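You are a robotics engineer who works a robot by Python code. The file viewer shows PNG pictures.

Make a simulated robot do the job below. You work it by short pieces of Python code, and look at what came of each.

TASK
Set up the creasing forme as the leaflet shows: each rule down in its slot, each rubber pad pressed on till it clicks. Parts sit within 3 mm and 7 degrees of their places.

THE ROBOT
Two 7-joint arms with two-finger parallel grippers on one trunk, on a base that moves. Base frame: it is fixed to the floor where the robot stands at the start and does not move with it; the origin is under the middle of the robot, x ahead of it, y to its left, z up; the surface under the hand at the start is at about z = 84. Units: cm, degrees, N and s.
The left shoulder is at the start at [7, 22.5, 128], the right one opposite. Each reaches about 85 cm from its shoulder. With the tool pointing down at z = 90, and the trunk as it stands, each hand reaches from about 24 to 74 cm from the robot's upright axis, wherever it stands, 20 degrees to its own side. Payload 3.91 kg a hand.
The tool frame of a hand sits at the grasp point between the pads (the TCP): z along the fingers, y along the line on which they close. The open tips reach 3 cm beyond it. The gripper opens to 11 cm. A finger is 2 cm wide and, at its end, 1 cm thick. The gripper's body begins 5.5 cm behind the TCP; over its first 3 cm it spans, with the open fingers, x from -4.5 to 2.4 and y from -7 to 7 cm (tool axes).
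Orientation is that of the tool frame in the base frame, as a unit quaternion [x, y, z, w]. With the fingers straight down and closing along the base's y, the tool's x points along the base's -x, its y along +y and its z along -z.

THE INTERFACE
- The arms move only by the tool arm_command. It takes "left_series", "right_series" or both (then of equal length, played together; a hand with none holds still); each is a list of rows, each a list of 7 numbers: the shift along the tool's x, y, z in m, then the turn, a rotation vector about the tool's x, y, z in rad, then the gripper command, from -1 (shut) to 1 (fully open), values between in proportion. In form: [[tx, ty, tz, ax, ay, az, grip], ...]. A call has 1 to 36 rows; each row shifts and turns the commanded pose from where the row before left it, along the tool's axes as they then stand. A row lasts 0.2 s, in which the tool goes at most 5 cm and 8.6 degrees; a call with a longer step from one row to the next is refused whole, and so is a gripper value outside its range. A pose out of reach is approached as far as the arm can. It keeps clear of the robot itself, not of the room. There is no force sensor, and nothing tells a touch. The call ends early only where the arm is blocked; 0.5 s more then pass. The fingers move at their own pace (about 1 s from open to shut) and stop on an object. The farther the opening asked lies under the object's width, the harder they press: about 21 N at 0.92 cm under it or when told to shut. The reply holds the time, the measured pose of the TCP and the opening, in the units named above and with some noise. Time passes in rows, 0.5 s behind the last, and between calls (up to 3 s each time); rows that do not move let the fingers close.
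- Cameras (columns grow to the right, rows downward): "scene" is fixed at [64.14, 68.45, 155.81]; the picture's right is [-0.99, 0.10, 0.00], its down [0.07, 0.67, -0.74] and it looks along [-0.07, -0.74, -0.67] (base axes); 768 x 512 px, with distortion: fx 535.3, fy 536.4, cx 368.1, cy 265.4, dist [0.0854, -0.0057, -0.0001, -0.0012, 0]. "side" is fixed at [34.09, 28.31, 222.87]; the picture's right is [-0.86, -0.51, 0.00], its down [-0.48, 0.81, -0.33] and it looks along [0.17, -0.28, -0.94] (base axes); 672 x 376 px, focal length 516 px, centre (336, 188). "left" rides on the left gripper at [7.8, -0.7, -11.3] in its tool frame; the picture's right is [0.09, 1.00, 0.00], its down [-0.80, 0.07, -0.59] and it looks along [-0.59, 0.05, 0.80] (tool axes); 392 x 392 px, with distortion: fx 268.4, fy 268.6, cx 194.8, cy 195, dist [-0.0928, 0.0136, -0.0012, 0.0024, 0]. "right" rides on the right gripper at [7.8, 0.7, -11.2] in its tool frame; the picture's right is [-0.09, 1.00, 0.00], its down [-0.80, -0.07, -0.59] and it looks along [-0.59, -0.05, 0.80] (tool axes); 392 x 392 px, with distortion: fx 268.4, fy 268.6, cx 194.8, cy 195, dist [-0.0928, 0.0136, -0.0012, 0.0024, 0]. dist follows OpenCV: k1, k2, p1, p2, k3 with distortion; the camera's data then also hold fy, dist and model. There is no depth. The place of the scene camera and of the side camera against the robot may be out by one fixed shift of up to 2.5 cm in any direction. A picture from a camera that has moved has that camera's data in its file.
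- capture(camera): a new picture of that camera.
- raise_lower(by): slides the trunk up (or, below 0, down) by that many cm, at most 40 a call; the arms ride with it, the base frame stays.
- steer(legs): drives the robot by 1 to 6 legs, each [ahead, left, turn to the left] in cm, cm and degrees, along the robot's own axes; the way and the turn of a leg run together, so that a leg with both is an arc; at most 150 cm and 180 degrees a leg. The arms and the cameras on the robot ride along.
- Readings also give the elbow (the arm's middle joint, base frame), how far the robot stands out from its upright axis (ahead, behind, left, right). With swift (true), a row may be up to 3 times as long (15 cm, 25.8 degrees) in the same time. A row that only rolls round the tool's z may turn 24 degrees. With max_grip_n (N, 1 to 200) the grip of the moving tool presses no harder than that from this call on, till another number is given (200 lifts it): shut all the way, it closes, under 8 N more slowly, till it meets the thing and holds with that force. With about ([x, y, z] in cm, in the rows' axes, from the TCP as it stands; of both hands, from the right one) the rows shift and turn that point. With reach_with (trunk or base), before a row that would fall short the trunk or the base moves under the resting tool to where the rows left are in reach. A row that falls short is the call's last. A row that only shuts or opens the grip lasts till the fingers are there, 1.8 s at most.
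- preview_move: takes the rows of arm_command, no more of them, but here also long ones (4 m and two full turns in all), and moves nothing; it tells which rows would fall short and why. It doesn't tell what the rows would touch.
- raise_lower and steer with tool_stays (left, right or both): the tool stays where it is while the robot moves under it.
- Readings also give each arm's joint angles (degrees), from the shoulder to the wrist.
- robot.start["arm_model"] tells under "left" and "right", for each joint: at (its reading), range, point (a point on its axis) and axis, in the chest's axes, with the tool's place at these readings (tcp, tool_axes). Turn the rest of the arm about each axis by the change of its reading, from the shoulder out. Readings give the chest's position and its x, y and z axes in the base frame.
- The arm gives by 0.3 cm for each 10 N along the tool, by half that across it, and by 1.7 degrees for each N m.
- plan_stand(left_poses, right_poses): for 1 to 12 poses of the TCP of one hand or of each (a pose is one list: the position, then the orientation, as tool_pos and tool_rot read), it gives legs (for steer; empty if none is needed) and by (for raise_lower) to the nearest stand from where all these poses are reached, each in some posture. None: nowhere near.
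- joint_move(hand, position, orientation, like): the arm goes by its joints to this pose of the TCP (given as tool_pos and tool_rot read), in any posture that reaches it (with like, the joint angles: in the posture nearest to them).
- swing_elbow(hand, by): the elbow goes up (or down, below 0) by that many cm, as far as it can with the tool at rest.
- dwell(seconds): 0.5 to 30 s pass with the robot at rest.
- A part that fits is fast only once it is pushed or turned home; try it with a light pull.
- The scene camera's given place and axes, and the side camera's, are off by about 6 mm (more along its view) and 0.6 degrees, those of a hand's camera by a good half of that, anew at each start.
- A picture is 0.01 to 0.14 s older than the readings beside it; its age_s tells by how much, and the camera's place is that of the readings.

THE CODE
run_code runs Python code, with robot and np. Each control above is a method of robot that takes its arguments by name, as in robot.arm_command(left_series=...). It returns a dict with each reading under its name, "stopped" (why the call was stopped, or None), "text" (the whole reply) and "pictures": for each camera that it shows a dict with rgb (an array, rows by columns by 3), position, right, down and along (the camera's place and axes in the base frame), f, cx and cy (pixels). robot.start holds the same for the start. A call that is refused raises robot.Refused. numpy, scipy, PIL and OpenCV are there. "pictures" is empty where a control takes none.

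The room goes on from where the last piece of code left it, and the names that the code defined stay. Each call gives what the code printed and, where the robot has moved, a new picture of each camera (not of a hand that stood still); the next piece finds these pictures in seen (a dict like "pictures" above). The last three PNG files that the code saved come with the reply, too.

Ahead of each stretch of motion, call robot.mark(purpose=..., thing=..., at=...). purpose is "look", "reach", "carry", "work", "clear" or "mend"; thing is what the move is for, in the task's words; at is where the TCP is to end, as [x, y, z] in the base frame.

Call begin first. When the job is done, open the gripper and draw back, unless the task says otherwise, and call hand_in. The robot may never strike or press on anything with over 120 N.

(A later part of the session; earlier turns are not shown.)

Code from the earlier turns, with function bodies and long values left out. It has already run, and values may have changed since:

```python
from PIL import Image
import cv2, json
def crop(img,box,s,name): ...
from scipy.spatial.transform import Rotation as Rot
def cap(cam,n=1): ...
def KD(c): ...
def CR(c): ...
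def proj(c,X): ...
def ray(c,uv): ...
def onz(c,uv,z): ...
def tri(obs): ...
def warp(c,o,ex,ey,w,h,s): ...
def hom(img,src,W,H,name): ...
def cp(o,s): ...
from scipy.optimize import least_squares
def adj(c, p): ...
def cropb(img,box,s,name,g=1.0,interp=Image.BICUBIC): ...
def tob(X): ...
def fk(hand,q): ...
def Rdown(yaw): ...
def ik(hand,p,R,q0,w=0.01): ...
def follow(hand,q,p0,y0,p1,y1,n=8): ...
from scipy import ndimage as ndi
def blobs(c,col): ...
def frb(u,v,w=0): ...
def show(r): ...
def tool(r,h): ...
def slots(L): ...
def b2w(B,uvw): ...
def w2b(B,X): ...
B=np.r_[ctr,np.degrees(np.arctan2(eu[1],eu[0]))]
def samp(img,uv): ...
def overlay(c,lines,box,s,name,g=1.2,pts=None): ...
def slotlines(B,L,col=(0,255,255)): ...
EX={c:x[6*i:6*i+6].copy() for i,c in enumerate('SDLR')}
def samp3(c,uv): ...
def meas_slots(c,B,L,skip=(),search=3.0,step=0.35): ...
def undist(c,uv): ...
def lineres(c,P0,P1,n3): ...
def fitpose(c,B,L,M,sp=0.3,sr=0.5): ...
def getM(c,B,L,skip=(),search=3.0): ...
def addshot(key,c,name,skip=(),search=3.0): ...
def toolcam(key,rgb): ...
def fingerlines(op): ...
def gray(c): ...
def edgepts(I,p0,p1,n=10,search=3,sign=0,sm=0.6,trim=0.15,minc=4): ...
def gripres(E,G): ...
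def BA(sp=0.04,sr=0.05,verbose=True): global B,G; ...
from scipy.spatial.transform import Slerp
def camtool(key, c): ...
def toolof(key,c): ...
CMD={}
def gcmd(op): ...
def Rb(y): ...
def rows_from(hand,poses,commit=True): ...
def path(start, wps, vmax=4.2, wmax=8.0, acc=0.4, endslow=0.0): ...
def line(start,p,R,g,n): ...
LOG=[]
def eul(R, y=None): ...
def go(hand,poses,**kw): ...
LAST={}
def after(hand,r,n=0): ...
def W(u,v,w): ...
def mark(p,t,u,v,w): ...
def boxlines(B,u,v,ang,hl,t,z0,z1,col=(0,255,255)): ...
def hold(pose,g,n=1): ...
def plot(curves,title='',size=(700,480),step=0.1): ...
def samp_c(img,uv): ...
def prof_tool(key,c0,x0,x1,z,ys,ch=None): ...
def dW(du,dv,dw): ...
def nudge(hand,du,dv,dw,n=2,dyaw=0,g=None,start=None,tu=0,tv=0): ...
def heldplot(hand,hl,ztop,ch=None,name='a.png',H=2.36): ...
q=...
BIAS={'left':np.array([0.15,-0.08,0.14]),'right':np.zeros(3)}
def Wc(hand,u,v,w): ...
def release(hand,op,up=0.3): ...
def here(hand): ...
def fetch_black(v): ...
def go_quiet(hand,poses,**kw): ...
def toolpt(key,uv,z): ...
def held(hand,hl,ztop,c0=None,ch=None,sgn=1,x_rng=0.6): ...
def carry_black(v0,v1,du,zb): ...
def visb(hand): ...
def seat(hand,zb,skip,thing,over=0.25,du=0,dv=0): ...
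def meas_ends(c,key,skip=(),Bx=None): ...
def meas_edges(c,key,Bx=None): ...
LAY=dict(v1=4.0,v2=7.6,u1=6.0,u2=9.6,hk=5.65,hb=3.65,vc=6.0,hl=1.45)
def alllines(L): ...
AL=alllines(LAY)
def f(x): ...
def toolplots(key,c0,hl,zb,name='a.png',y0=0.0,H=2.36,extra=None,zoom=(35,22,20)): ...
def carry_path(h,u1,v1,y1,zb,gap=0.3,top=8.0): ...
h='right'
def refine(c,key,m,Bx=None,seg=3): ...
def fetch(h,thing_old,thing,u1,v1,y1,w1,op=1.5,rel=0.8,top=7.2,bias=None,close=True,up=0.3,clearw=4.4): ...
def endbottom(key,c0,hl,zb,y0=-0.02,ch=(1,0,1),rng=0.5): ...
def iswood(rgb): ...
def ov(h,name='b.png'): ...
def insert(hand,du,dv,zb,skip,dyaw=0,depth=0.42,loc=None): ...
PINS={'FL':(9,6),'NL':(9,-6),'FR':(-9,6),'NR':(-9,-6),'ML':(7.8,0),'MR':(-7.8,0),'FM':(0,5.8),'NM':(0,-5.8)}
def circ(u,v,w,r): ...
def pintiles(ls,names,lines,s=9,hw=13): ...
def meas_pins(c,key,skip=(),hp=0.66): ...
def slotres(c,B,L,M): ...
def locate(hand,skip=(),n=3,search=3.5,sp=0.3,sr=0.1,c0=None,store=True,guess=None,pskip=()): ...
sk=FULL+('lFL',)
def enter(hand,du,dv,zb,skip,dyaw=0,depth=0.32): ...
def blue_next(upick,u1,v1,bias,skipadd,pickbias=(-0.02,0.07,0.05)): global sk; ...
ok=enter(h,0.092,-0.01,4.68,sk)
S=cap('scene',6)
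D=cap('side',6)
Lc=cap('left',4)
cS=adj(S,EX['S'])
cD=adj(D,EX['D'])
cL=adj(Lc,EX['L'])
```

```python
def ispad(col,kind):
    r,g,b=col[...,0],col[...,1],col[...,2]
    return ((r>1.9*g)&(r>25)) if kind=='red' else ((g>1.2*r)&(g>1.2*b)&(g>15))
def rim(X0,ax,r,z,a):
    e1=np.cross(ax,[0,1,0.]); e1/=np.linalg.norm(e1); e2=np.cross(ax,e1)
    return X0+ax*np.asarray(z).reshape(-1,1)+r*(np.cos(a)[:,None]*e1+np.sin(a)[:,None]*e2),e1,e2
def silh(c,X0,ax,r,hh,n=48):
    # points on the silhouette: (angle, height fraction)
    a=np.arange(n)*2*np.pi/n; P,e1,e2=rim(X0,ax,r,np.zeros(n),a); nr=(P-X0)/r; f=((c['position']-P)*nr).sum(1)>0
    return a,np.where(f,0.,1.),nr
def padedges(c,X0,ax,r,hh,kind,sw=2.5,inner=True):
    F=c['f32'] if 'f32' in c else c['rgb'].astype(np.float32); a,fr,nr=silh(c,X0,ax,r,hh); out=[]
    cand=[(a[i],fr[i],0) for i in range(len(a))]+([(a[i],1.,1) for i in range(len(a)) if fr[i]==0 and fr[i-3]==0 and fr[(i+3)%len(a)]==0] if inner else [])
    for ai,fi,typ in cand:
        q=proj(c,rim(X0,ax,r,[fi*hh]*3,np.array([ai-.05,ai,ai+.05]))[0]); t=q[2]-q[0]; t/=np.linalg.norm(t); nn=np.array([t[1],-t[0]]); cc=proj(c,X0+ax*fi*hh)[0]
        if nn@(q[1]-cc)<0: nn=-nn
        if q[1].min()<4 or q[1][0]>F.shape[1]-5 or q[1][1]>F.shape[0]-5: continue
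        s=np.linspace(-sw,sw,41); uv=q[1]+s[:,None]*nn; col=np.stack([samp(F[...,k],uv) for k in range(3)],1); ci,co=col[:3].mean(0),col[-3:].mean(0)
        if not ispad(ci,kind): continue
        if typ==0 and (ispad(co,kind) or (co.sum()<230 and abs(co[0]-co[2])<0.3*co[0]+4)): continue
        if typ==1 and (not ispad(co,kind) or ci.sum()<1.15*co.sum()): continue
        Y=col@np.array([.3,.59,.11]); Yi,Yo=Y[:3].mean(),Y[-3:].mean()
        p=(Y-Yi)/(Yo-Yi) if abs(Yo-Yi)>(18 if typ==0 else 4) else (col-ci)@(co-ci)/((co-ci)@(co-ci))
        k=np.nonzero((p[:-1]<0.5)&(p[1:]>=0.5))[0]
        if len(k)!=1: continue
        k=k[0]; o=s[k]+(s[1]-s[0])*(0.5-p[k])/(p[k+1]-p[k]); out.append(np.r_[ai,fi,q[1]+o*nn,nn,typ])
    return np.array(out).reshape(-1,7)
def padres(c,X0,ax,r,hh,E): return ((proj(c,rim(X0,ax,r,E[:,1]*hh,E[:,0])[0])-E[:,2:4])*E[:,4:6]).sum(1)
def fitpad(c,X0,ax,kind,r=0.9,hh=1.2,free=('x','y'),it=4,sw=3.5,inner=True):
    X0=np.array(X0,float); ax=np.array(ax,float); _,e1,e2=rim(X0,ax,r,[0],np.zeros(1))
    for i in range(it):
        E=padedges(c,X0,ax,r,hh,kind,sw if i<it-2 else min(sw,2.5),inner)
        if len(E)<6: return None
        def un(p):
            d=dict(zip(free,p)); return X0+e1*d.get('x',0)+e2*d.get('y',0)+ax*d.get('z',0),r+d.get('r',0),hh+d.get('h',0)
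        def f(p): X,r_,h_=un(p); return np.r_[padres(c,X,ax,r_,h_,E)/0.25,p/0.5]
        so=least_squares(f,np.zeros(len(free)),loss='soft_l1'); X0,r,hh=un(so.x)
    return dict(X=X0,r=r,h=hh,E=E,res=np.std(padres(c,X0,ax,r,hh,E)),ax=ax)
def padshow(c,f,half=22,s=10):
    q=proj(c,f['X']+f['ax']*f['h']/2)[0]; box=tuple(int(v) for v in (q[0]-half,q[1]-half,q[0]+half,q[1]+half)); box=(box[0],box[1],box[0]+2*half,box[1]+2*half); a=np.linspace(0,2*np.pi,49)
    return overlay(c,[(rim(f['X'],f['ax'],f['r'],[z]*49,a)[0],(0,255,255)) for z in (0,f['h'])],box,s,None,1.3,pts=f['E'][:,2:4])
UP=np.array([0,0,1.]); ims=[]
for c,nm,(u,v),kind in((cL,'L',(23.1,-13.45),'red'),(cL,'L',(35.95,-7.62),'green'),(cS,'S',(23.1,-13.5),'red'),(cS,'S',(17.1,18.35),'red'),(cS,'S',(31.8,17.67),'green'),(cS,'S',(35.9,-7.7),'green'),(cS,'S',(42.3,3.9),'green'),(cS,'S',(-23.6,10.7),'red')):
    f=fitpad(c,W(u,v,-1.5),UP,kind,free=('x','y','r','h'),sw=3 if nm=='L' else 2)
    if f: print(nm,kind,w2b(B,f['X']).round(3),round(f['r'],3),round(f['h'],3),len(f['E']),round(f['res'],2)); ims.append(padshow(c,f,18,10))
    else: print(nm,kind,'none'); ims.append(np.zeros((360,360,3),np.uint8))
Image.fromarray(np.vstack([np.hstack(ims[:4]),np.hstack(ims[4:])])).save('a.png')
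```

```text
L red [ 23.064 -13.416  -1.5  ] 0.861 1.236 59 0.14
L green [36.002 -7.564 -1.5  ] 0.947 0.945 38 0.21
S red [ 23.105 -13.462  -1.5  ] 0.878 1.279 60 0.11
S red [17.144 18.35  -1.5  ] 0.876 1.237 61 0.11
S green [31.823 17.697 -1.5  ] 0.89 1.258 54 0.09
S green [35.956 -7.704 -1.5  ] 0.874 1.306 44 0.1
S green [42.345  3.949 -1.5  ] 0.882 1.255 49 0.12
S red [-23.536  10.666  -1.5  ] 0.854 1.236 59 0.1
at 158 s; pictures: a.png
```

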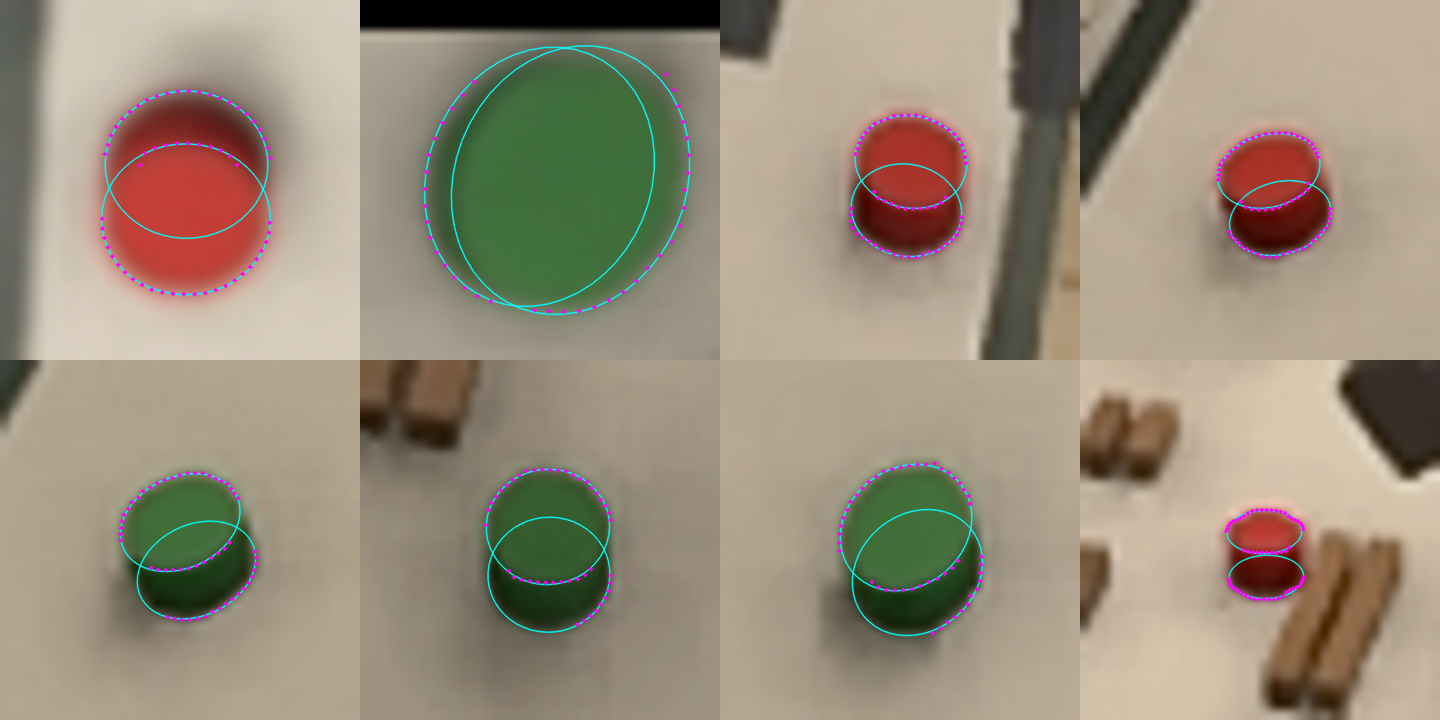

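```python
print({k:tuple(np.round(x,3).tolist() if np.ndim(x) else x for x in v) for k,v in AL.items()})
for a,b in (((71,204),(162,123)),((203,82),(295,31)),((207,335),(220,201)),((288,197),(332,117))):
    X,e=tri([(cS,np.array(a,float)),(cD,np.array(b,float))]); print(w2b(B,X).round(1),e)
def meas_base(c,hw=0.0):
    # foot line of the black rules on the camera's side
    F=c['f32'] if 'f32' in c else c['rgb'].astype(np.float32); I=F@np.array([.3,.59,.11]); cb=w2b(B,c['position']); out={}
    for n,v in (('kF1',4.),('kF2',7.6),('kN1',-4.),('kN2',-7.6)):
        sg=np.sign(cb[1]-v); res=[]
        if abs(cb[1]-v)/cb[2]<0.3: continue
        for t in (-4.6,-3.4,-2.2,2.2,3.4,4.6):
            X=W(t,v,0); Y=(X-c['position'])@CR(c).T
            if Y[2]<3 or np.abs(Y[:2]).max()>0.85*Y[2]: continue
            q=proj(c,X)[0]
            if q.min()<10 or q.max()>381: continue
            ts=np.linspace(-.2,.36,57); ks=np.linspace(-.4,.4,9)
            col=samp3(c,proj(c,b2w(B,[[t+k,v+sg*0.4] for k in(-.4,.4)])))
            if not iswood(col).all(): continue
            pr=np.mean([samp(I,proj(c,b2w(B,np.c_[t+k+0*ts,v+sg*ts]))) for k in ks],0); lo,hi=pr[:6].min(),pr[-6:].mean()
            if lo>0.6*hi: continue
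            p=(pr-lo)/(hi-lo); j=np.nonzero((p[:-1]<0.5)&(p[1:]>=0.5))[0]
            if len(j)!=1: continue
            j=j[0]; o=ts[j]+0.01*(0.5-p[j])/(p[j+1]-p[j]); res.append(np.r_[proj(c,W(t,v+sg*o,0))[0],o,0,t])
        if res: out['r'+n+('a' if sg>0 else 'b')]=np.array(res)
    return out
for hh,l in LOG:
    if 'c2' in l and l['r']['time_s']>100:
        c=l['c2']; mb=meas_base(c); pe=meas_edges(c,'R'); pp=meas_pins(c,'R')
        print(l['r']['time_s'],w2b(B,l['vis'][0]).round(1),{k:(round(v[:,2].mean(),3),len(v)) for k,v in mb.items()},{k:round(v[:,2].mean(),3) for k,v in pe.items()},{k:v[2:].round(2).tolist() for k,v in pp.items()})
```

```text
{'kF2': ([0.0, 7.6], [1.0, 0.0], 5.65), 'kF1': ([0.0, 4.0], [1.0, 0.0], 5.65), 'kN1': ([0.0, -4.0], [1.0, 0.0], 5.65), 'kN2': ([0.0, -7.6], [1.0, 0.0], 5.65), 'bL2': ([9.6, 0.0], [0.0, 1.0], 3.65), 'bL1': ([6.0, 0.0], [0.0, 1.0], 3.65), 'bR1': ([-6.0, 0.0], [0.0, 1.0], 3.65), 'bR2': ([-9.6, 0.0], [0.0, 1.0], 3.65), 'lFL': ([6.0, 6.0], [0.0, 1.0], 1.45), 'lNL': ([6.0, -6.0], [0.0, 1.0], 1.45), 'lFR': ([-6.0, 6.0], [0.0, 1.0], 1.45), 'lNR': ([-6.0, -6.0], [0.0, 1.0], 1.45), 'kF2+': ([5.65, 7.6], [-0.0, 1.0], 0.12), 'kF2-': ([-5.65, 7.6], [-0.0, 1.0], 0.12), 'kF1+': ([5.65, 4.0], [-0.0, 1.0], 0.12), 'kF1-': ([-5.65, 4.0], [-0.0, 1.0], 0.12), 'kN1+': ([5.65, -4.0], [-0.0, 1.0], 0.12), 'kN1-': ([-5.65, -4.0], [-0.0, 1.0], 0.12), 'kN2+': ([5.65, -7.6], [-0.0, 1.0], 0.12), 'kN2-': ([-5.65, -7.6], [-0.0, 1.0], 0.12), 'bL2+': ([9.6, 3.65], [-1.0, 0.0], 0.12), 'bL2-': ([9.6, -3.65], [-1.0, 0.0], 0.12), 'bL1+': ([6.0, 3.65], [-1.0, 0.0], 0.12), 'bL1-': ([6.0, -3.65], [-1.0, 0.0], 0.12), 'bR1+': ([-6.0, 3.65], [-1.0, 0.0], 0.12), 'bR1-': ([-6.0, -3.65], [-1.0, 0.0], 0.12), 'bR2+': ([-9.6, 3.65], [-1.0, 0.0], 0.12), 'bR2-': ([-9.6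, -3.65], [-1.0, 0.0], 0.12), 'lFL+': ([6.0, 7.45], [-1.0, 0.0], 0.12), 'lFL-': ([6.0, 4.55], [-1.0, 0.0], 0.12), 'lNL+': ([6.0, -4.55], [-1.0, 0.0], 0.12), 'lNL-': ([6.0, -7.45], [-1.0, 0.0], 0.12), 'lFR+': ([-6.0, 7.45], [-1.0, 0.0], 0.12), 'lFR-': ([-6.0, 4.55], [-1.0, 0.0], 0.12), 'lNR+': ([-6.0, -4.55], [-1.0, 0.0], 0.12), 'lNR-': ([-6.0, -7.45], [-1.0, 0.0], 0.12), 'eN': ([0.0, -10.0], [1.0, 0.0], 8), 'eF': ([0.0, 10.0], [1.0, 0.0], 8), 'eL': ([12.5, 0.0], [0.0, 1.0], 6), 'eR': ([-12.5, 0.0], [0.0, 1.0], 6)}
[20.6 39.  22.8] [array([0.3, 0.1]), array([-0.2, -0.1])]
[-21.1  38.3  23.2] [array([-0.1, -0. ]), array([0.1, 0. ])]
[20.9 23.6 -2.5] [array([0.3, 0.1]), array([-0.1, -0.1])]
[-20.4  23.   -1.8] [array([0.6, 0.2]), array([-0.4, -0.3])]
106.9 [-9.7 -0.   5. ] {'rkN1a': (np.float64(0.133), 6)} {'eR': np.float64(-0.005)} {'FR': [0.02, -0.02], 'MR': [0.02, -0.03], 'FM': [0.01, -0.04], 'NM': [0.02, -0.01]}
107.4 [-9.7 -0.1  4.8] {'rkN1a': (np.float64(0.135), 6)} {'eR': np.float64(-0.01)} {'FR': [0.01, -0.02], 'MR': [0.01, 0.01], 'FM': [-0.0, -0.04], 'NM': [0.02, -0.01]}
108.4 [-9.6 -0.   4.4] {'rkN1a': (np.float64(0.132), 6)} {'eR': np.float64(-0.005)} {'FR': [0.02, -0.02], 'FM': [0.01, -0.04], 'NM': [0.03, -0.04]}
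109.3 [-9.6 -0.1  3.6] {'rkN1a': (np.float64(0.137), 6)} {'eR': np.float64(0.0)} {'FR': [0.01, -0.02]}
118.5 [6. 6. 5.] {'rkF1a': (np.float64(0.152), 5), 'rkF2a': (np.float64(0.17), 6)} {'eL': np.float64(-0.011)} {'FL': [0.02, 0.01], 'MR': [0.0, 0.0], 'FM': [0.0, -0.01]}
119.6 [5.9 6.1 4.4] {'rkF1a': (np.float64(0.148), 5), 'rkF2a': (np.float64(0.166), 6)} {'eL': np.float64(-0.012)} {'FL': [0.02, 0.01], 'MR': [0.0, 0.01], 'FM': [0.01, -0.01]}
120.6 [5.9 6.1 3.4] {'rkF1a': (np.float64(0.16), 5), 'rkF2a': (np.float64(0.181), 6)} {'eL': np.float64(-0.009)} {'FL': [0.02, 0.0], 'FM': [-0.0, 0.0]}
130.5 [ 5.9 -5.9  5. ] {'rkN1a': (np.float64(0.18), 6), 'rkN2a': (np.float64(0.146), 5)} {'eN': np.float64(-0.005), 'eL': np.float64(-0.008)} {'NL': [0.03, 0.01], 'ML': [0.01, -0.01], 'NM': [0.01, 0.01]}
131.6 [ 5.9 -5.9  4.3] {'rkN1a': (np.float64(0.185), 6), 'rkN2a': (np.float64(0.156), 5)} {'eN': np.float64(-0.015), 'eL': np.float64(-0.006)} {'NL': [0.03, 0.01], 'ML': [0.01, -0.01], 'NM': [0.01, 0.01]}
132.5 [ 6.  -5.9  3.5] {'rkN1a': (np.float64(0.184), 6), 'rkN2a': (np.float64(0.147), 5)} {'eN': np.float64(-0.004), 'eL': np.float64(-0.004)} {'NL': [0.03, 0.01], 'ML': [0.01, -0.01], 'NM': [-0.01, 0.01]}
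143.7 [-6.   6.   4.9] {'rkF1a': (np.float64(0.168), 5), 'rkF2a': (np.float64(0.172), 3)} {'eL': np.float64(-0.034), 'eR': np.float64(-0.002)} {'FR': [-0.01, 0.0], 'ML': [0.02, -0.01], 'FM': [0.0, -0.0]}
144.8 [-6.1  6.   4.5] {'rkF1a': (np.float64(0.162), 5), 'rkF2a': (np.float64(0.178), 3)} {'eL': np.float64(-0.012), 'eR': np.float64(0.0)} {'FR': [-0.0, 0.0], 'FM': [0.0, -0.0]}
145.7 [-6.1  6.   3.5] {'rkF1a': (np.float64(0.171), 5), 'rkF2a': (np.float64(0.182), 3)} {'eR': np.float64(0.002)} {'FR': [0.0, -0.0], 'FM': [-0.0, 0.01]}
155.8 [-6.1 -5.9  5. ] {'rkN1a': (np.float64(0.157), 4), 'rkN2a': (np.float64(0.147), 5)} {'eN': np.float64(-0.004), 'eR': np.float64(0.011)} {'NR': [0.02, 0.01], 'MR': [0.0, -0.01], 'NM': [0.0, 0.0]}
156.8 [-6.  -5.9  4.3] {'rkN1a': (np.float64(0.16), 4), 'rkN2a': (np.float64(0.152), 5)} {'eN': np.float64(-0.012), 'eR': np.float64(0.011)} {'NR': [0.01, 0.01], 'MR': [0.01, -0.01], 'NM': [0.0, -0.01]}
157.8 [-6.  -5.8  3.4] {'rkN1a': (np.float64(0.149), 3), 'rkN2a': (np.float64(0.144), 5)} {'eN': np.float64(-0.005), 'eR': np.float64(0.007)} {'NR': [0.01, 0.02], 'MR': [-0.0, -0.01], 'NM': [0.01, -0.0]}
at 158 s; pictures: none, as the robot has not moved
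```

```python
for n,v in (('kF1',4.),('kF2',7.6),('kN1',-4.),('kN2',-7.6)):
    for s,sg in (('+',1),('-',-1)): AL['r'+n+s]=(np.array([0,v+sg*0.16]),np.array([1.,0]),5.0)
PADS={}; PR,PH=0.88,1.22
def feats(c,key,hide=()):
    m={'p'+k:v[None] for k,v in meas_pins(c,key,tuple(PADS)+tuple(hide)).items()}
    for n,kind in PADS.items():
        if n in hide: continue
        X=W(*PINS[n],0); Y=(X-c['position'])@CR(c).T
        if Y[2]<3 or np.abs(Y[:2]).max()>0.8*Y[2]: continue
        f=fitpad(c,X,UP,kind,PR,PH,inner=False)
        if f and len(f['E'])>=28 and f['res']<0.4 and np.linalg.norm(f['X']-X)<0.4: m['p'+n]=np.r_[proj(c,f['X']+0.66*UP)[0],w2b(B,f['X'])[:2]-PINS[n]][None]
    m.update(meas_edges(c,key)); m.update({k[:-1]+('+' if k[-1]=='a' else '-'):v for k,v in meas_base(c).items()})
    return m
def loc2(hand,hide=(),n=3,c0=None,guess=None,store=True,sp=0.3,sr=0.1):
    key=hand[0].upper(); c0=c0 or cap(hand,n); c=adj(c0,EX[key])
    g=w2b(B,CMD[hand][0])+BIAS[hand] if guess is None else np.array(guess,float); cur=w2b(B,camtool(key,c)[0]); c=dict(c); c['position']=c['position']+dW(*(g-cur)*[1,1,0.5]); c2=c
    for it in range(3):
        m=feats(c2,key,hide); M={k:undist(c,v[:,:2]) for k,v in m.items()}
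        if not m: print('  no features'); break
        c2=adj(c,fitpose(c,B,LAY,M,sp,sr))
    p,R=camtool(key,c2)
    print('  vis',w2b(B,p).round(3),eul(R).round(2),'vis-cmd',(w2b(B,p)-w2b(B,CMD[hand][0])).round(3),'res',np.std(slotres(c2,B,LAY,M)).round(3),' '.join(k+(str(len(v)).join('()') if k[0]!='p' else '') for k,v in M.items()))
    if store: LAST[hand].update(c0=c0,c2=c2,M=M,m=m,vis=(p,R))
    return c2
def tcam(hand,c0):
    c=toolcam(hand[0].upper(),c0['rgb']); c['f32']=c0['f32']; return c
TZ=np.array([0,0,-1.])
def held(hand,c0,kind,zb,free=('x','y'),x0=0):
    c=tcam(hand,c0); f=fitpad(c,[x0,0,zb],TZ,kind,PR,PH,free=free,it=6,sw=5)
    if f: print('  pad in tool',f['X'].round(3),'r',round(f['r'],3),'h',round(f['h'],3),'n',len(f['E']),'res',round(f['res'],2))
    else: print('  no pad fit')
    return c,f
def hover_path(h,u1,v1,y1,w1,op=3.0,top=7.2,clearw=4.6,R1=None):
    u0,v0,w0=w2b(B,CMD[h][0]); R0=CMD[h][1]; R1_=Rb(y1); sl=Slerp([0,1],Rot.from_matrix(np.array([R0,R1_]))); Ri=lambda t:sl(min(t,1)).as_matrix()
    u1,v1,w1=np.array([u1,v1,w1])-BIAS[h]
    L=np.hypot(u1-u0,v1-v0); t1=min(0.25,4/L); t2=1-min(0.25,3.5/L); P=lambda t,w:W(u0+(u1-u0)*t,v0+(v1-v0)*t,w); g0,g1=CMD[h][2],gcmd(op)
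    a=line(CMD[h],P(0,clearw),R0,g0,1) if w0<clearw-0.3 else []
    s=a[-1] if a else CMD[h]
    b=path(s,([(P(0.005,clearw+1.1),R0,g0)] if w0<clearw+0.6 else [])+[(P(t1,max(top,w0-2)),Ri(t1),g1),(P(t2,top-.2),Ri(t2+.04),g1),(P(1,max(w1+0.9,4.2)),R1_,g1)],vmax=4,acc=0.45)
    return a+b+line(b[-1],P(1,w1),R1_,g1,2 if w1>2.5 else 4)
# test of the landmark set without the target pin, on earlier pictures
for hh,l in LOG:
    if 'c2' in l and l['r']['time_s'] in (118.5,130.5,143.7,155.8):
        hide={118.5:'FL',130.5:'NL',143.7:'FR',155.8:'NR'}[l['r']['time_s']]
        c2=loc2('right',(hide,),c0=l['c0'],guess=w2b(B,l['vis'][0])+[.08,-.08,0],store=False); print('   was',w2b(B,l['vis'][0]).round(3),hide,meas_pins(c2,'R')[hide][2:].round(3))
bk=BIAS['right'].copy(); BIAS['right']=np.array([0.1,0.3,0.1])
ps=hover_path('right',-23.55,10.66,180,3.3); BIAS['right']=bk
print(len(ps)); print(robot.preview_move(right_series=rows_from('right',ps,False))['text'][:400])
```

```text
vis [5.985 6.016 5.006] [  0.17  -0.19 179.9 ] vis-cmd [12.103 12.213  1.879] res 0.068 pMR pFM eL(3) rkF1+(5) rkF2+(6)
   was [5.98  6.018 5.007] FL [0.016 0.013]
  vis [ 5.917 -5.923  5.041] [ -0.01  -0.14 179.68] vis-cmd [12.035  0.274  1.915] res 0.088 pML pNM eN(6) eL(5) rkN1+(6) rkN2+(5)
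   was [ 5.912 -5.91   5.048] NL [0.032 0.009]
  vis [-6.02   6.     4.898] [  0.07  -0.13 179.61] vis-cmd [ 0.098 12.197  1.772] res 0.05 pML pFM eL(2) eR(4) rkF1+(5) rkF2+(3)
   was [-6.019  6.01   4.898] FR [-0.006 -0.008]
  vis [-6.127 -5.87   4.995] [ -0.07  -0.07 179.73] vis-cmd [-0.009  0.327  1.868] res 0.041 pMR pNM eN(6) eR(4) rkN1+(4) rkN2+(5)
   was [-6.129 -5.87   5.007] NR [0.024 0.018]
11
every row is in reach
at 158 s; pictures: scene, side
```

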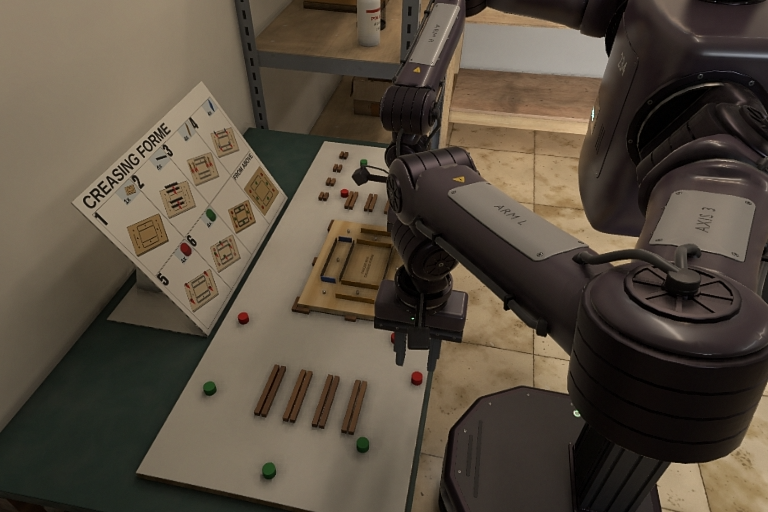

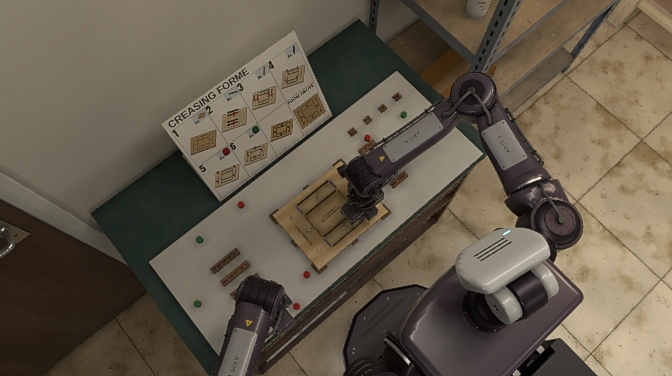

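```python
h='right'; u0,v0,w0=here(h)
mark('clear','blue rule',u0,v0,5.6); go_quiet(h,release(h,0.8,0.3))
BIAS[h]=np.array([0.1,0.3,0.1]); ps=hover_path(h,-23.55,10.66,180,3.3); mark('reach','red pad',-23.55,10.7,1.8); r=go(h,ps)
c0=cap(h,3); c,f=held(h,c0,'red',4.8); _,f2=held(h,c0,'red',4.8,free=('x','y','r','h')); _,f3=held(h,c0,'red',4.8,free=('x','y','z'))
c2=loc2(h,c0=c0)
Image.fromarray(padshow(c,f,45,12)).save('a.png')
```

```text
(t 159.0 open 0.84 stopped None [-6.06 -6.12  3.47] )
right t=161.6 rows=11 stopped=None open=3.02 q=[95.6, 29.6, -124.8, 71.3, -60.7, 14.2, -45.7] chest z=127.76
  cmd [-23.65  10.36   3.2 ] [   0.    0. -180.]  read [-23.732  10.251   3.104] [ -0.34   0.05 179.76]  camrd [-23.542  10.238   3.094] [ -0.29  -0.11 179.72]
  pad in tool [-0.089 -0.211  4.8  ] r 0.88 h 1.22 n 33 res 0.48
  pad in tool [-0.095 -0.236  4.8  ] r 0.938 h 1.34 n 33 res 0.73
  pad in tool [ 0.463 -0.191  3.637] r 0.88 h 1.22 n 31 res 0.72
  vis [-23.616  10.623   3.161] [ -0.29  -0.11 179.72] vis-cmd [ 0.034  0.263 -0.039] res 0.001 pFR
at 162 s; pictures: scene, right, side, a.png
```

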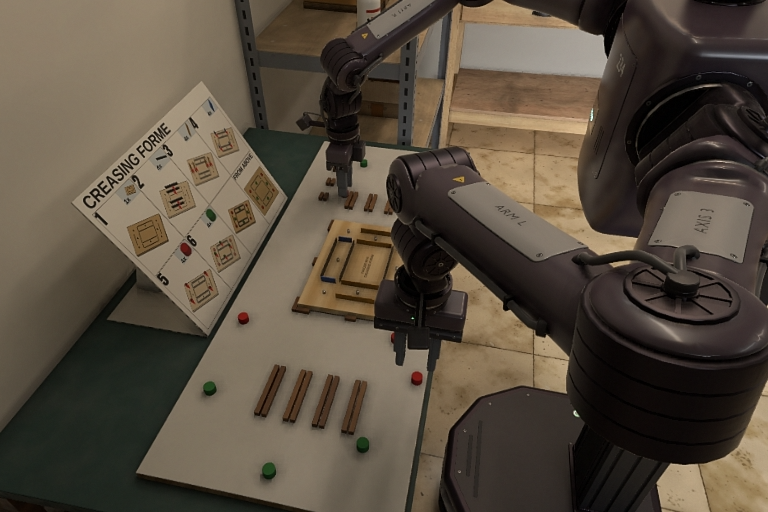

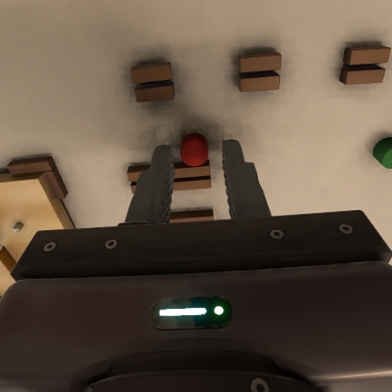

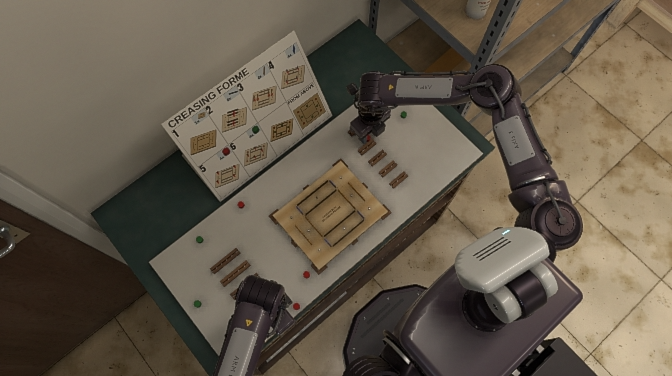

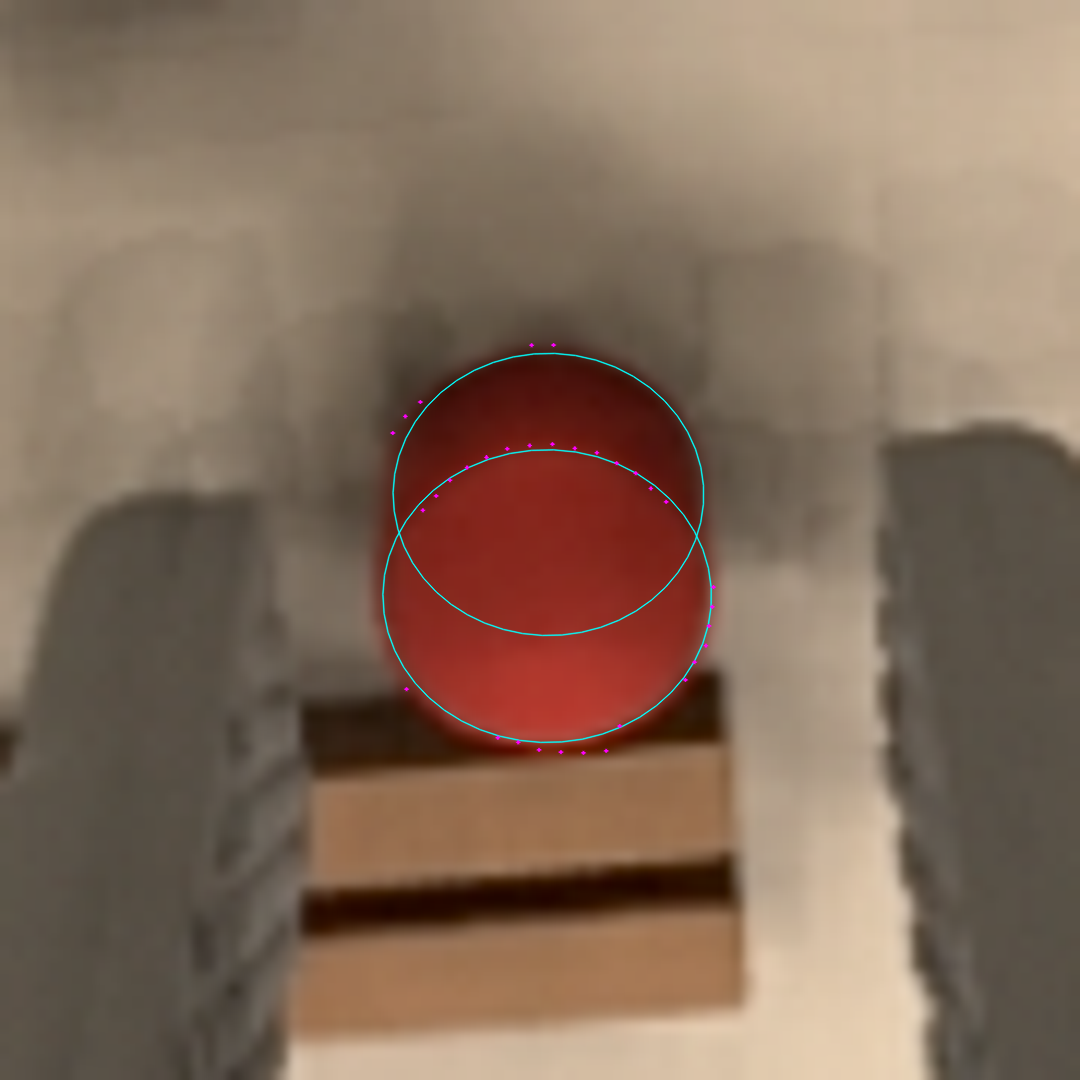

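```python
def fingermask(hand,op,grow=0.06):
    c=toolcam(hand[0].upper(),None); m=np.zeros((392*4,392*4),np.uint8); y0=0.027 if hand=='left' else -0.025
    for s in (1,-1):
        for (xa,za,zb_,th) in ((1.0,-5,3.02,1.05),(1.05,-5,1.0,1.7)):
            P=np.array([[x,y0+s*y,z] for x in(-xa-grow,xa+grow) for y in(op/2-grow,op/2+th+grow) for z in(za,zb_+grow)])
            cv2.fillConvexPoly(m,cv2.convexHull(np.round((proj(c,P)+0.5)*4).astype(np.int32)),255)
    m=cv2.resize(m,(392,392),interpolation=cv2.INTER_AREA)>100; m[212:]=True
    return m
def padedges(c,X0,ax,r,hh,kind,sw=2.5,inner=True):
    F=c['f32'] if 'f32' in c else c['rgb'].astype(np.float32); a,fr,nr=silh(c,X0,ax,r,hh); out=[]; mk=c.get('mask')
    cand=[(a[i],fr[i],0) for i in range(len(a))]+([(a[i],1.,1) for i in range(len(a)) if fr[i]==0 and fr[i-3]==0 and fr[(i+3)%len(a)]==0] if inner else [])
    for ai,fi,typ in cand:
        q=proj(c,rim(X0,ax,r,[fi*hh]*3,np.array([ai-.05,ai,ai+.05]))[0]); t=q[2]-q[0]; t/=np.linalg.norm(t); nn=np.array([t[1],-t[0]]); cc=proj(c,X0+ax*fi*hh)[0]
        if nn@(q[1]-cc)<0: nn=-nn
        if q[1].min()<4 or q[1][0]>F.shape[1]-5 or q[1][1]>F.shape[0]-5: continue
        s=np.linspace(-sw,sw,41); uv=q[1]+s[:,None]*nn
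        if mk is not None and samp(mk.astype(np.float32),q[1]+np.array([-1,0,1,2.])[:,None]*nn).max()>0.5: continue
        col=np.stack([samp(F[...,k],uv) for k in range(3)],1); ci,co=col[:3].mean(0),col[-3:].mean(0)
        if not ispad(ci,kind): continue
        if typ==0 and (ispad(co,kind) or (mk is None and co.sum()<200 and abs(co[0]-co[2])<0.3*co[0]+4)): continue
        if typ==1 and (not ispad(co,kind) or ci.sum()<1.15*co.sum()): continue
        Y=col@np.array([.3,.59,.11]); Yi,Yo=Y[:3].mean(),Y[-3:].mean()
        p=(Y-Yi)/(Yo-Yi) if abs(Yo-Yi)>(15 if typ==0 else 4) else (col-ci)@(co-ci)/((co-ci)@(co-ci))
        k=np.nonzero((p[:-1]<0.5)&(p[1:]>=0.5))[0]
        if len(k)!=1: continue
        k=k[0]; o=s[k]+(s[1]-s[0])*(0.5-p[k])/(p[k+1]-p[k]); out.append(np.r_[ai,fi,q[1]+o*nn,nn,typ])
    return np.array(out).reshape(-1,7)
def tcam(hand,c0):
    c=toolcam(hand[0].upper(),c0['rgb']); c['f32']=c0['f32']; c['mask']=fingermask(hand,c0['read'][hand+'_opening']); return c
PR,PH=0.9,1.2
for fr in (('x','y'),('x','y','r','h'),('x','y','z'),('x','y','z','h')):
    c,f=held(h,c0,'red',4.68,free=fr)
c,f=held(h,c0,'red',4.68,free=('x','y','r','h'))
im=padshow(c,f,45,12); 
q=proj(c,f['X']+f['ax']*f['h']/2)[0]; bx=(int(q[0]-45),int(q[1]-45)); mk=cv2.resize(c['mask'][bx[1]:bx[1]+90,bx[0]:bx[0]+90].astype(np.uint8),(1080,1080),interpolation=cv2.INTER_NEAREST)
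im[(mk>0)&~(ndi.binary_erosion(mk))]=(255,255,0); Image.fromarray(im).save('a.png')
rd=np.array([w2b(B,robot.capture(camera='right')['right_tool_pos']) for i in range(8)]); print(rd.mean(0).round(3),rd.std(0).round(3))
for uv in ((172,165.5),(210,163.5)): print('holder top edge',toolpt('R',np.array(uv),3.18+0.8).round(2))
```

```text
Traceback (most recent call last):
  File "code93", line 32, in <module>
    c,f=held(h,c0,'red',4.68,free=fr)
        ~~~~^^^^^^^^^^^^^^^^^^^^^^^^^
  File "code91", line 29, in held
    c=tcam(hand,c0); f=fitpad(c,[x0,0,zb],TZ,kind,PR,PH,free=free,it=6,sw=5)
  File "code93", line 29, in tcam
    c=toolcam(hand[0].upper(),c0['rgb']); c['f32']=c0['f32']; c['mask']=fingermask(hand,c0['read'][hand+'_opening']); return c
                                                                                        ~~~~~~~~~~^^^^^^^^^^^^^^^^^
KeyError: 'right_opening'
at 162 s; pictures: none, as the robot has not moved
```

```python
print(c0['read'].keys())
def tcam(hand,c0):
    c=toolcam(hand[0].upper(),c0['rgb']); c['f32']=c0['f32']; c['mask']=fingermask(hand,LAST[hand]['r'][hand+'_opening']); return c
def showheld(c,f,name='a.png',half=40,s=11):
    im=padshow(c,f,half,s); q=proj(c,f['X']+f['ax']*f['h']/2)[0]; bx=(int(q[0]-half),int(q[1]-half)); mk=cv2.resize(c['mask'][bx[1]:bx[1]+2*half,bx[0]:bx[0]+2*half].astype(np.uint8),im.shape[:2][::-1],interpolation=cv2.INTER_NEAREST)
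    im[(mk>0)&~(ndi.binary_erosion(mk))]=(255,255,0)
    if name: Image.fromarray(im).save(name)
    return im
for fr in (('x','y'),('x','y','r','h'),('x','y','z'),('x','y','z','h')):
    c,f=held(h,c0,'red',4.68,free=fr)
c,f=held(h,c0,'red',4.68,free=('x','y','r','h')); showheld(c,f)
rd=np.array([w2b(B,toolof('R',cap('right'))[0]) for i in range(6)]); print(rd.mean(0).round(3),rd.std(0).round(3))
for uv in ((176,168.7),(210,166.2)): print('holder top edge',toolpt('R',np.array(uv),3.18+0.8).round(2))
```

```text
dict_keys(['stopped', 'taken'])
  pad in tool [-0.026 -0.225  4.68 ] r 0.9 h 1.2 n 56 res 0.46
  pad in tool [-0.03  -0.221  4.68 ] r 0.922 h 1.337 n 59 res 0.73
  pad in tool [ 0.3   -0.185  3.938] r 0.9 h 1.2 n 59 res 0.78
  pad in tool [ 0.171 -0.2    4.267] r 0.9 h 1.302 n 59 res 0.76
  pad in tool [-0.03  -0.221  4.68 ] r 0.922 h 1.337 n 59 res 0.73
[-23.542  10.238   3.094] [0. 0. 0.]
holder top edge [-1.35 -1.57  3.98]
holder top edge [-1.36  0.76  3.98]
at 162 s; pictures: a.png
```

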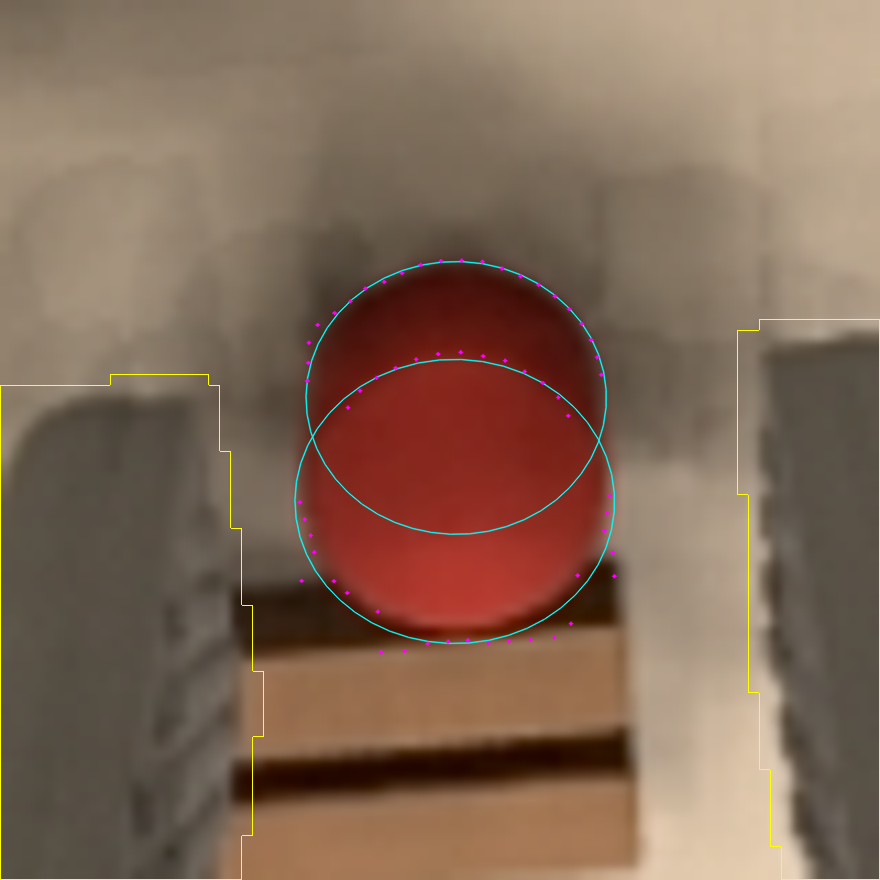

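```python
a=nudge(h,0.195,0.02,-0.75,1); a+=nudge(h,0,0,-0.63,2,start=a[-1]); a+=hold(a[-1],a[-1][2])+hold(a[-1],-1)
r=go(h,a)
c0=cap(h,4); G1=c0
for fr in (('x','y'),('x','y','r','h'),('x','y','z')): c,f=held(h,c0,'red',3.3,free=fr)
c,f=held(h,c0,'red',3.3); showheld(c,f)
```

```text
right t=163.2 rows=5 stopped=None open=1.72 q=[93.9, 28.8, -124.9, 69.6, -59.6, 14.4, -46.1] chest z=127.76
  cmd [-23.455  10.38    1.82 ] [   0.    0. -180.]  read [-23.576  10.462   1.934] [  0.19  -0.26 179.76]  camrd [-23.391  10.379   1.804] [  0.19  -0.35 179.76]
  pad in tool [-0.084 -0.004  3.3  ] r 0.9 h 1.2 n 37 res 0.68
  pad in tool [-0.21  -0.004  3.3  ] r 1.042 h 0.966 n 31 res 0.7
  pad in tool [0.292 0.037 2.563] r 0.9 h 1.2 n 34 res 0.71
  pad in tool [-0.084 -0.004  3.3  ] r 0.9 h 1.2 n 37 res 0.68
at 163 s; pictures: scene, right, side, a.png
```

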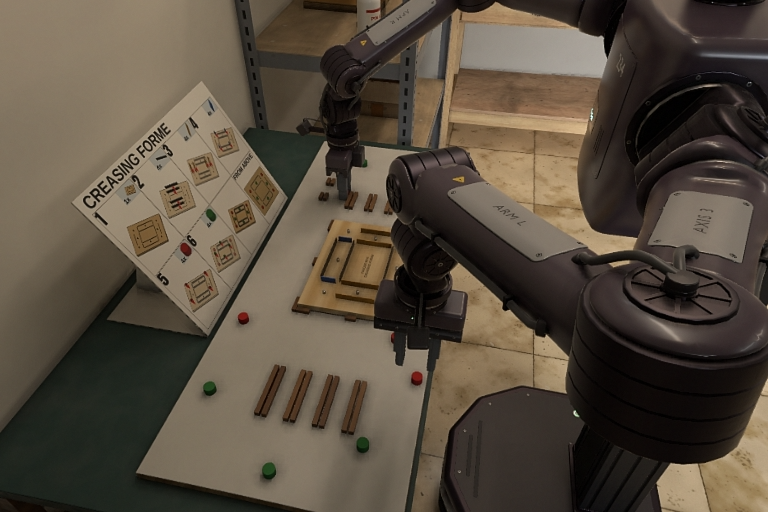

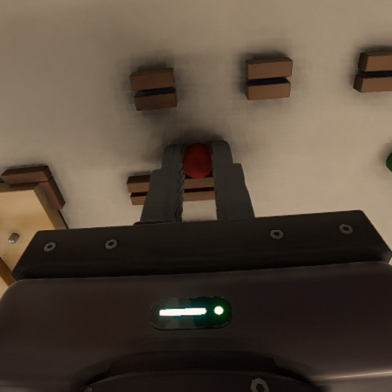

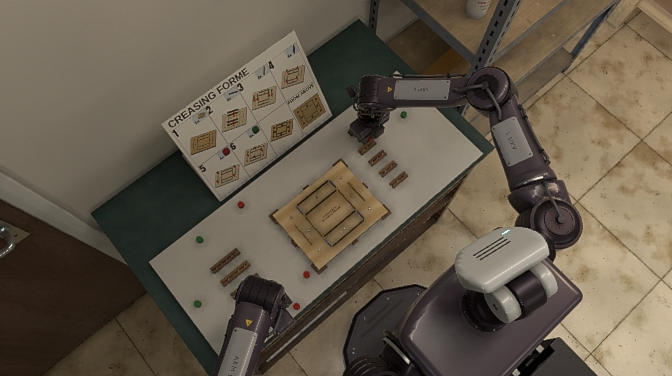

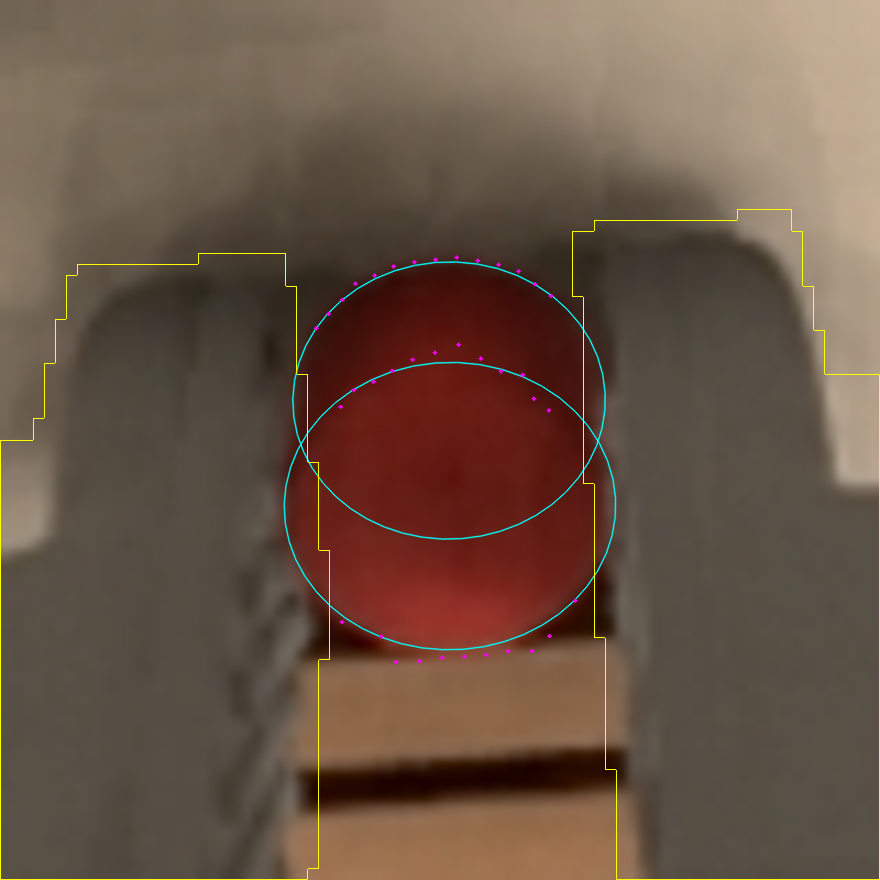

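```python
HP=0.7
def padstate(h,pin,kind,zb,show=True,n=3,x0=0):
    c2=loc2(h,(pin,),n=n); c,f=held(h,LAST[h]['c0'],kind,zb,x0=x0); p,R=LAST[h]['vis']; X=f['X'].copy(); y0=0.027 if h=='left' else -0.025; X[1]=0.5*(X[1]+y0)
    q=w2b(B,p+R@X); e=np.r_[PINS[pin],0]-q; print('  pad bottom at',q.round(3),'to go',e[:2].round(3))
    if show:
        showheld(c,f); overlay(c2,slotlines(B,LAY)+[(circ(*PINS[pin],0,0.9),(255,255,0))],(0,0,392,250),3.2,'b.png',1.2,pts=np.vstack([v[:,:2] for v in LAST[h]['m'].values()]))
    return q,e,f
ZB=3.4; BIAS[h]=np.array([0.17,0.33,0.12])
ps=carry_path(h,-9.015,6.08,180,ZB+HP,gap=0.35,top=7.2); mark('carry','red pad',-9,6.08,ZB); r=go(h,ps)
q,e,f=padstate(h,'FR','red',ZB)
for fr in (('x','y','r','h'),('x','y','z')): held(h,LAST[h]['c0'],'red',ZB,free=fr)
```

```text
right t=165.9 rows=13 stopped=None open=1.72 q=[94.0, 18.4, -117.2, 79.5, -64.9, 8.4, -27.6] chest z=128.24
  cmd [-9.185  5.75   4.33 ] [   0.    0. -180.]  read [-9.433  5.712  4.454] [  0.08  -0.24 179.76]  camrd [-9.14   5.645  4.314] [  0.08  -0.29 179.68]
  vis [-9.201  6.136  4.436] [  0.14  -0.27 179.8 ] vis-cmd [-0.016  0.386  0.106] res 0.046 pFM eR(2) rkF1+(6) rkF2+(4)
  pad in tool [-0.129 -0.021  3.4  ] r 0.9 h 1.2 n 26 res 0.2
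  pad bottom at [-9.169  5.991  1.036] to go [0.169 0.009]
  pad in tool [-0.096 -0.016  3.4  ] r 0.876 h 1.3 n 27 res 0.19
  pad in tool [-0.091 -0.016  3.333] r 0.9 h 1.2 n 26 res 0.2
at 166 s; pictures: scene, right, side, a.png, b.png
```

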